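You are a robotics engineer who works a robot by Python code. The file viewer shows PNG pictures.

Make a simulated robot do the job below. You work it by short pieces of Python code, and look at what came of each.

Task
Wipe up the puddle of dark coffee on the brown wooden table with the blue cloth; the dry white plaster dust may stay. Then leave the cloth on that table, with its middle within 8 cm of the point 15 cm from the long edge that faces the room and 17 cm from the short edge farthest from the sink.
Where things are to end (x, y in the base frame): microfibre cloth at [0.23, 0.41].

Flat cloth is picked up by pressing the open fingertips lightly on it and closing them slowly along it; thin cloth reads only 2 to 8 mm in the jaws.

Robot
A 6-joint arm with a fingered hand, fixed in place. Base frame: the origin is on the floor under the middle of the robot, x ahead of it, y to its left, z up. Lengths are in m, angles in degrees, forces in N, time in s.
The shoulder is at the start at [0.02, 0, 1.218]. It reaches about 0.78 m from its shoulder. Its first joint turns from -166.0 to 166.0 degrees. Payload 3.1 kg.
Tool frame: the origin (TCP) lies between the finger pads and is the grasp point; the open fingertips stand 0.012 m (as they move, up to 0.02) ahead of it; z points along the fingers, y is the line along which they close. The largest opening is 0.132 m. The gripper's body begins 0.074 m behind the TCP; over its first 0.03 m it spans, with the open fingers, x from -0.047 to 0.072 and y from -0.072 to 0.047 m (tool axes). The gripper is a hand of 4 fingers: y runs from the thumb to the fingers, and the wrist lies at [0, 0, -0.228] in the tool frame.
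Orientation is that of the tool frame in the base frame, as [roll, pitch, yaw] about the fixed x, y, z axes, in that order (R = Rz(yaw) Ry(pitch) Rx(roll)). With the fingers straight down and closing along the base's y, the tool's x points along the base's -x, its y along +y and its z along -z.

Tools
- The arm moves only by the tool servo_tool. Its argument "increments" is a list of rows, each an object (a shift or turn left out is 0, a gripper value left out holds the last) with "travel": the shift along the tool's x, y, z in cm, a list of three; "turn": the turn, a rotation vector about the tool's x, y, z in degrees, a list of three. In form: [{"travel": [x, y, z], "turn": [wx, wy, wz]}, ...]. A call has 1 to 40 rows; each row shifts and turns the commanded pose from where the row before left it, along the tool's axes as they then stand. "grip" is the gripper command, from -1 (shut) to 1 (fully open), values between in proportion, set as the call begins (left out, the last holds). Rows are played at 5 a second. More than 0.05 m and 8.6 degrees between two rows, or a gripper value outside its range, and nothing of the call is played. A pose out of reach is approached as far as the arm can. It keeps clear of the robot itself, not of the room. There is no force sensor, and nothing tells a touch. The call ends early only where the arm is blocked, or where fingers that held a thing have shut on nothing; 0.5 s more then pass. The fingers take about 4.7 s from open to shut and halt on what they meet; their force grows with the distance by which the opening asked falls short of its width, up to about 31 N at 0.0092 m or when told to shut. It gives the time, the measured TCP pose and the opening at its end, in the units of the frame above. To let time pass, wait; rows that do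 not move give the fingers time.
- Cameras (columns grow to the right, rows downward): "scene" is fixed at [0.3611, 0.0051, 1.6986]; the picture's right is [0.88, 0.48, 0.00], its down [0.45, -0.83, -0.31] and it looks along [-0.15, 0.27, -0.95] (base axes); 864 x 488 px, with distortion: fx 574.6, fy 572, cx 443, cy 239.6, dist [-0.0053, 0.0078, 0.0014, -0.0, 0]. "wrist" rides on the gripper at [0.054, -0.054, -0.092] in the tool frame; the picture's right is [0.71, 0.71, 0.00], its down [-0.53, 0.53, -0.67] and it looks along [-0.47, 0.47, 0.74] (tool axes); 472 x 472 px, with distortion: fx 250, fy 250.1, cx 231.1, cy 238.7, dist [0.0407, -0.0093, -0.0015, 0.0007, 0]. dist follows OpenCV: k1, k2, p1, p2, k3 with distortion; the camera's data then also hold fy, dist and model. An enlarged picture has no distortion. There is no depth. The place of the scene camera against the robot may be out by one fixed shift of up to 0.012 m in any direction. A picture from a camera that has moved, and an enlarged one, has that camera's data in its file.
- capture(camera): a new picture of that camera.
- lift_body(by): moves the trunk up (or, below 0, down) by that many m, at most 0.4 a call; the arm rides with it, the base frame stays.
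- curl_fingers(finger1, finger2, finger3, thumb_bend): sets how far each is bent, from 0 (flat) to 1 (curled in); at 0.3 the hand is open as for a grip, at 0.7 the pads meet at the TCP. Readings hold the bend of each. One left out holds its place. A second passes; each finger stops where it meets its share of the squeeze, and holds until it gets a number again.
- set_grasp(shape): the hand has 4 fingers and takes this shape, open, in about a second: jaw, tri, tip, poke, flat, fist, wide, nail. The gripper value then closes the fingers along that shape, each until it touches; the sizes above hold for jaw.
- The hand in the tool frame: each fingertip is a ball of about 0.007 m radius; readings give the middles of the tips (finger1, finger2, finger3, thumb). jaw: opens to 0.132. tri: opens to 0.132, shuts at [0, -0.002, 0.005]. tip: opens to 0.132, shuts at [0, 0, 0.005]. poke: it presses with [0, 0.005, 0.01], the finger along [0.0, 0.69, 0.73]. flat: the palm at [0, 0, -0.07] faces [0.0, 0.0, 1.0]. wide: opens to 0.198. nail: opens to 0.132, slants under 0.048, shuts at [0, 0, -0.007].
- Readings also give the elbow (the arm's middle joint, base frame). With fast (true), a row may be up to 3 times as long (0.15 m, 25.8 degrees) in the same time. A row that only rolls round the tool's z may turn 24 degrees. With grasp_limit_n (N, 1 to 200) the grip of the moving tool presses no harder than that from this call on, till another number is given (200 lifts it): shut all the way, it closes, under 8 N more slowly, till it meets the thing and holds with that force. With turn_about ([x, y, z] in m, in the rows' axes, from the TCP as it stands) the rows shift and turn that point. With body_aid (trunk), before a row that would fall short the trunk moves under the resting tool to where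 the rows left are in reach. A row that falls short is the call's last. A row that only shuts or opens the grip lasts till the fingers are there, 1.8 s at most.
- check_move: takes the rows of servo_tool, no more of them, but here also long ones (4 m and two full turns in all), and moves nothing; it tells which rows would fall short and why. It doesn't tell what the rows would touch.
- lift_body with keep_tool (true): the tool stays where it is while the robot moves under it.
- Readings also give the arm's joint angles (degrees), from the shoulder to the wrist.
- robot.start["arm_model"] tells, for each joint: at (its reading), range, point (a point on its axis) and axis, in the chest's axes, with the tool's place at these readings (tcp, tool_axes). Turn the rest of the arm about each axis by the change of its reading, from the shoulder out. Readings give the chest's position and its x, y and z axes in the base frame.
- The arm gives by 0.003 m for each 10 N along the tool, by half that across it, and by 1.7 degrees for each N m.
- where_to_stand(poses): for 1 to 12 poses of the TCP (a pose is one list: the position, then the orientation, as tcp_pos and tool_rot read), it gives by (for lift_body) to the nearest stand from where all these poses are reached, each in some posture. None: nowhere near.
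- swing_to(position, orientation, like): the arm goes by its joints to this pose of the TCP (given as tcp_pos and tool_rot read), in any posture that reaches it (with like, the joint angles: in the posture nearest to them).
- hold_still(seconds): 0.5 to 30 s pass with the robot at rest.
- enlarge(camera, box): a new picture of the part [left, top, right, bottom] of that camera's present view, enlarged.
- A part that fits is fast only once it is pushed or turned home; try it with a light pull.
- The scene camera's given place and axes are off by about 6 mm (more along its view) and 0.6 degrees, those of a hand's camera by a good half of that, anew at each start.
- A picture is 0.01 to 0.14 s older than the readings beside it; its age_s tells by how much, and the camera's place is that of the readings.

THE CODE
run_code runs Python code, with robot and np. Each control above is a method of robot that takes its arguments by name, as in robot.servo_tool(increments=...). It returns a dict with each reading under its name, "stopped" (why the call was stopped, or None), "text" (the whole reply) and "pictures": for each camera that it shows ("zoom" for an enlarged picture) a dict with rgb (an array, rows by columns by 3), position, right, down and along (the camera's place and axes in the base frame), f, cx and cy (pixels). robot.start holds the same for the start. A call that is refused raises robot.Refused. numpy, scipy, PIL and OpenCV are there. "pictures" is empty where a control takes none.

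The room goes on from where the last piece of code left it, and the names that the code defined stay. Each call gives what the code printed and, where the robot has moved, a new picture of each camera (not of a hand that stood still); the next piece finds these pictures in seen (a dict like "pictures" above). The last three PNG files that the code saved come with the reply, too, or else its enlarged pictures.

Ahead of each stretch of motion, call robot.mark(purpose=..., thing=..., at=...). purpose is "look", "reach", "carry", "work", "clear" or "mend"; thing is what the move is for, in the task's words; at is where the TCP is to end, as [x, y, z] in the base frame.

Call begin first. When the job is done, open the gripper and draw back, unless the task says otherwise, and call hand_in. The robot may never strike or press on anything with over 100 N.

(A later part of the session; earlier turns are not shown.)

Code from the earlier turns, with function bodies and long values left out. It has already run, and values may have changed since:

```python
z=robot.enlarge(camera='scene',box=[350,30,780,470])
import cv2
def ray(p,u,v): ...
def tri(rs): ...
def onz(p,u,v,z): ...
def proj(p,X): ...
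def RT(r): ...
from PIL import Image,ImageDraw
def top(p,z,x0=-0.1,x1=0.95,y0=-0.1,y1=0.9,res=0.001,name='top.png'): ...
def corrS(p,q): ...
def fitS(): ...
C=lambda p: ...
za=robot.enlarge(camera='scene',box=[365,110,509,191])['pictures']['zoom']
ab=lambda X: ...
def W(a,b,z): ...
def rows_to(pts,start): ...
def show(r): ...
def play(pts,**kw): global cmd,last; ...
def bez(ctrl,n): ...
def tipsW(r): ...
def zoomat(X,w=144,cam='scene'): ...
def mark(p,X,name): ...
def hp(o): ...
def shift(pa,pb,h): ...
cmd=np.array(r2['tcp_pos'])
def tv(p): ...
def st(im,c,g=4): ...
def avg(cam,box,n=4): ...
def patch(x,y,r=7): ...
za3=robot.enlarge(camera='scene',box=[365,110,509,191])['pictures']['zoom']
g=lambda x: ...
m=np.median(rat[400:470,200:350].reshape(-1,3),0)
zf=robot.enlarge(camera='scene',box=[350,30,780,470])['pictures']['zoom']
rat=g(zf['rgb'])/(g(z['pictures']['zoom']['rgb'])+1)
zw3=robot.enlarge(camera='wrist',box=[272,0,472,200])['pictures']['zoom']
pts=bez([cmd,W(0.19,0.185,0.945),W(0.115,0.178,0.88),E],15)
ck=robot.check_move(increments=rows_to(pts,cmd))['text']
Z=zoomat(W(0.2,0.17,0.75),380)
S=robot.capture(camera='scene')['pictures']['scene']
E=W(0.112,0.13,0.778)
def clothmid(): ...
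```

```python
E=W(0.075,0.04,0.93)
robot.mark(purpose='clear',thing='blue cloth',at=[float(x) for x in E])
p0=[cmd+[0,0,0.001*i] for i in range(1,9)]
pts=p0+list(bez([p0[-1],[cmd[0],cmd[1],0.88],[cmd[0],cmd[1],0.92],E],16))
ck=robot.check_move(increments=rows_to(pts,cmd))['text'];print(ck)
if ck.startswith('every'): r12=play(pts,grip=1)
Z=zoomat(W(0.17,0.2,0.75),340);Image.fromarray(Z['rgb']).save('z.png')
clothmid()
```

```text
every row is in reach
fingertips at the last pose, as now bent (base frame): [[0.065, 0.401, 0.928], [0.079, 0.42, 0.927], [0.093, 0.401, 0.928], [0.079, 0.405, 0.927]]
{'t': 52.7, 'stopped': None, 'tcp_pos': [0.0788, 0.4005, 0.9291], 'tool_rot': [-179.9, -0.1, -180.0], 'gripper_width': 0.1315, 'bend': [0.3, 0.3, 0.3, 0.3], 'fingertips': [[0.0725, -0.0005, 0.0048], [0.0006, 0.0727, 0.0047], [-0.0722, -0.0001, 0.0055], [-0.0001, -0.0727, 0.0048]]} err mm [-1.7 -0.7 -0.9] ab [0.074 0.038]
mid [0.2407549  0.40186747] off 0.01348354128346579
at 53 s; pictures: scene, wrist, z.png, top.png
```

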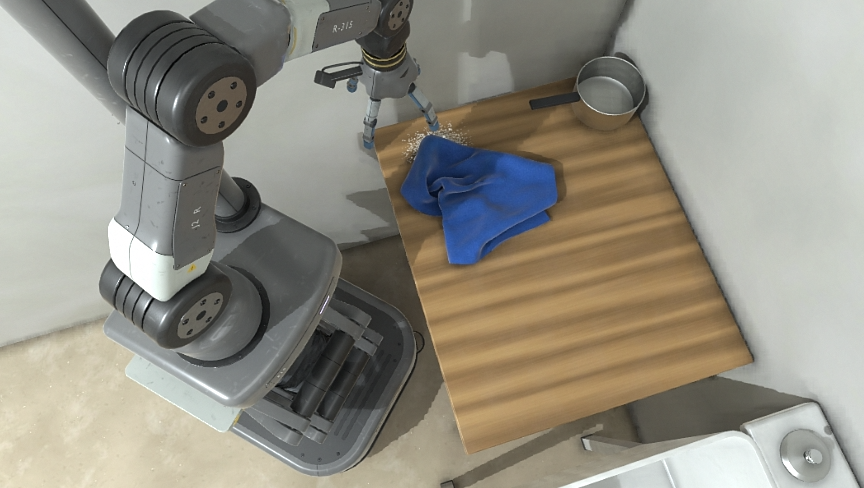

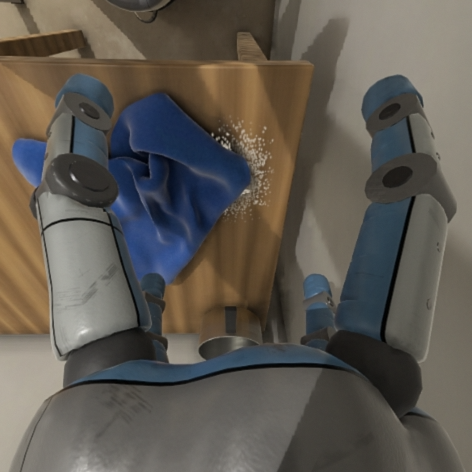

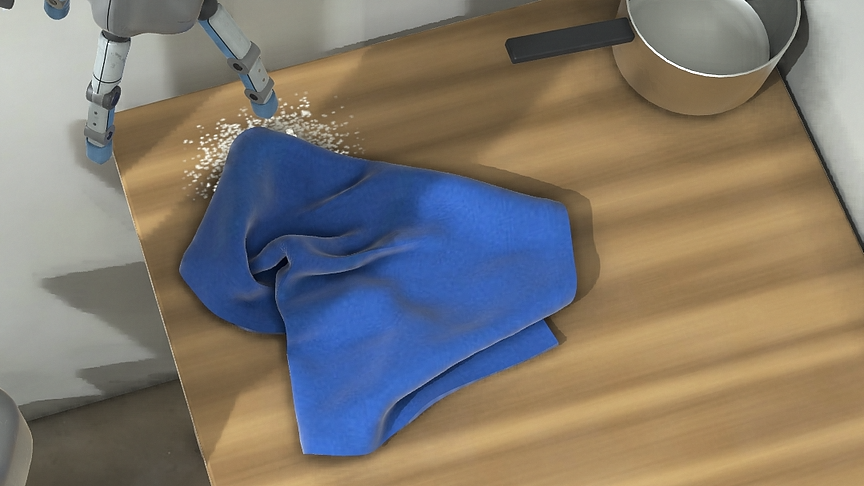

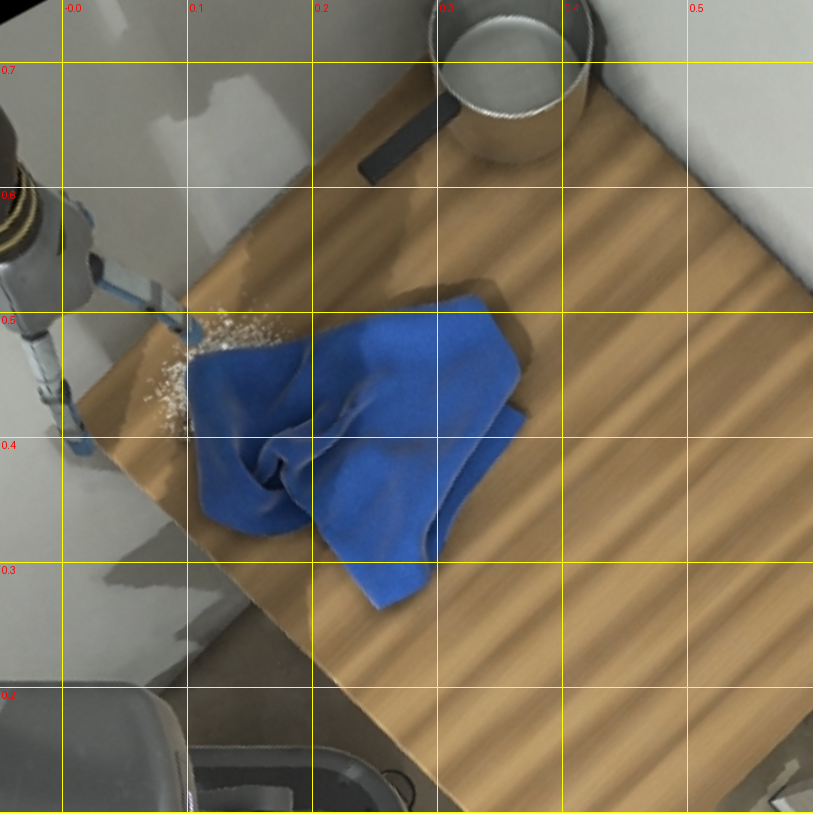

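Request:
hand_in()

```text
Handed in.
```

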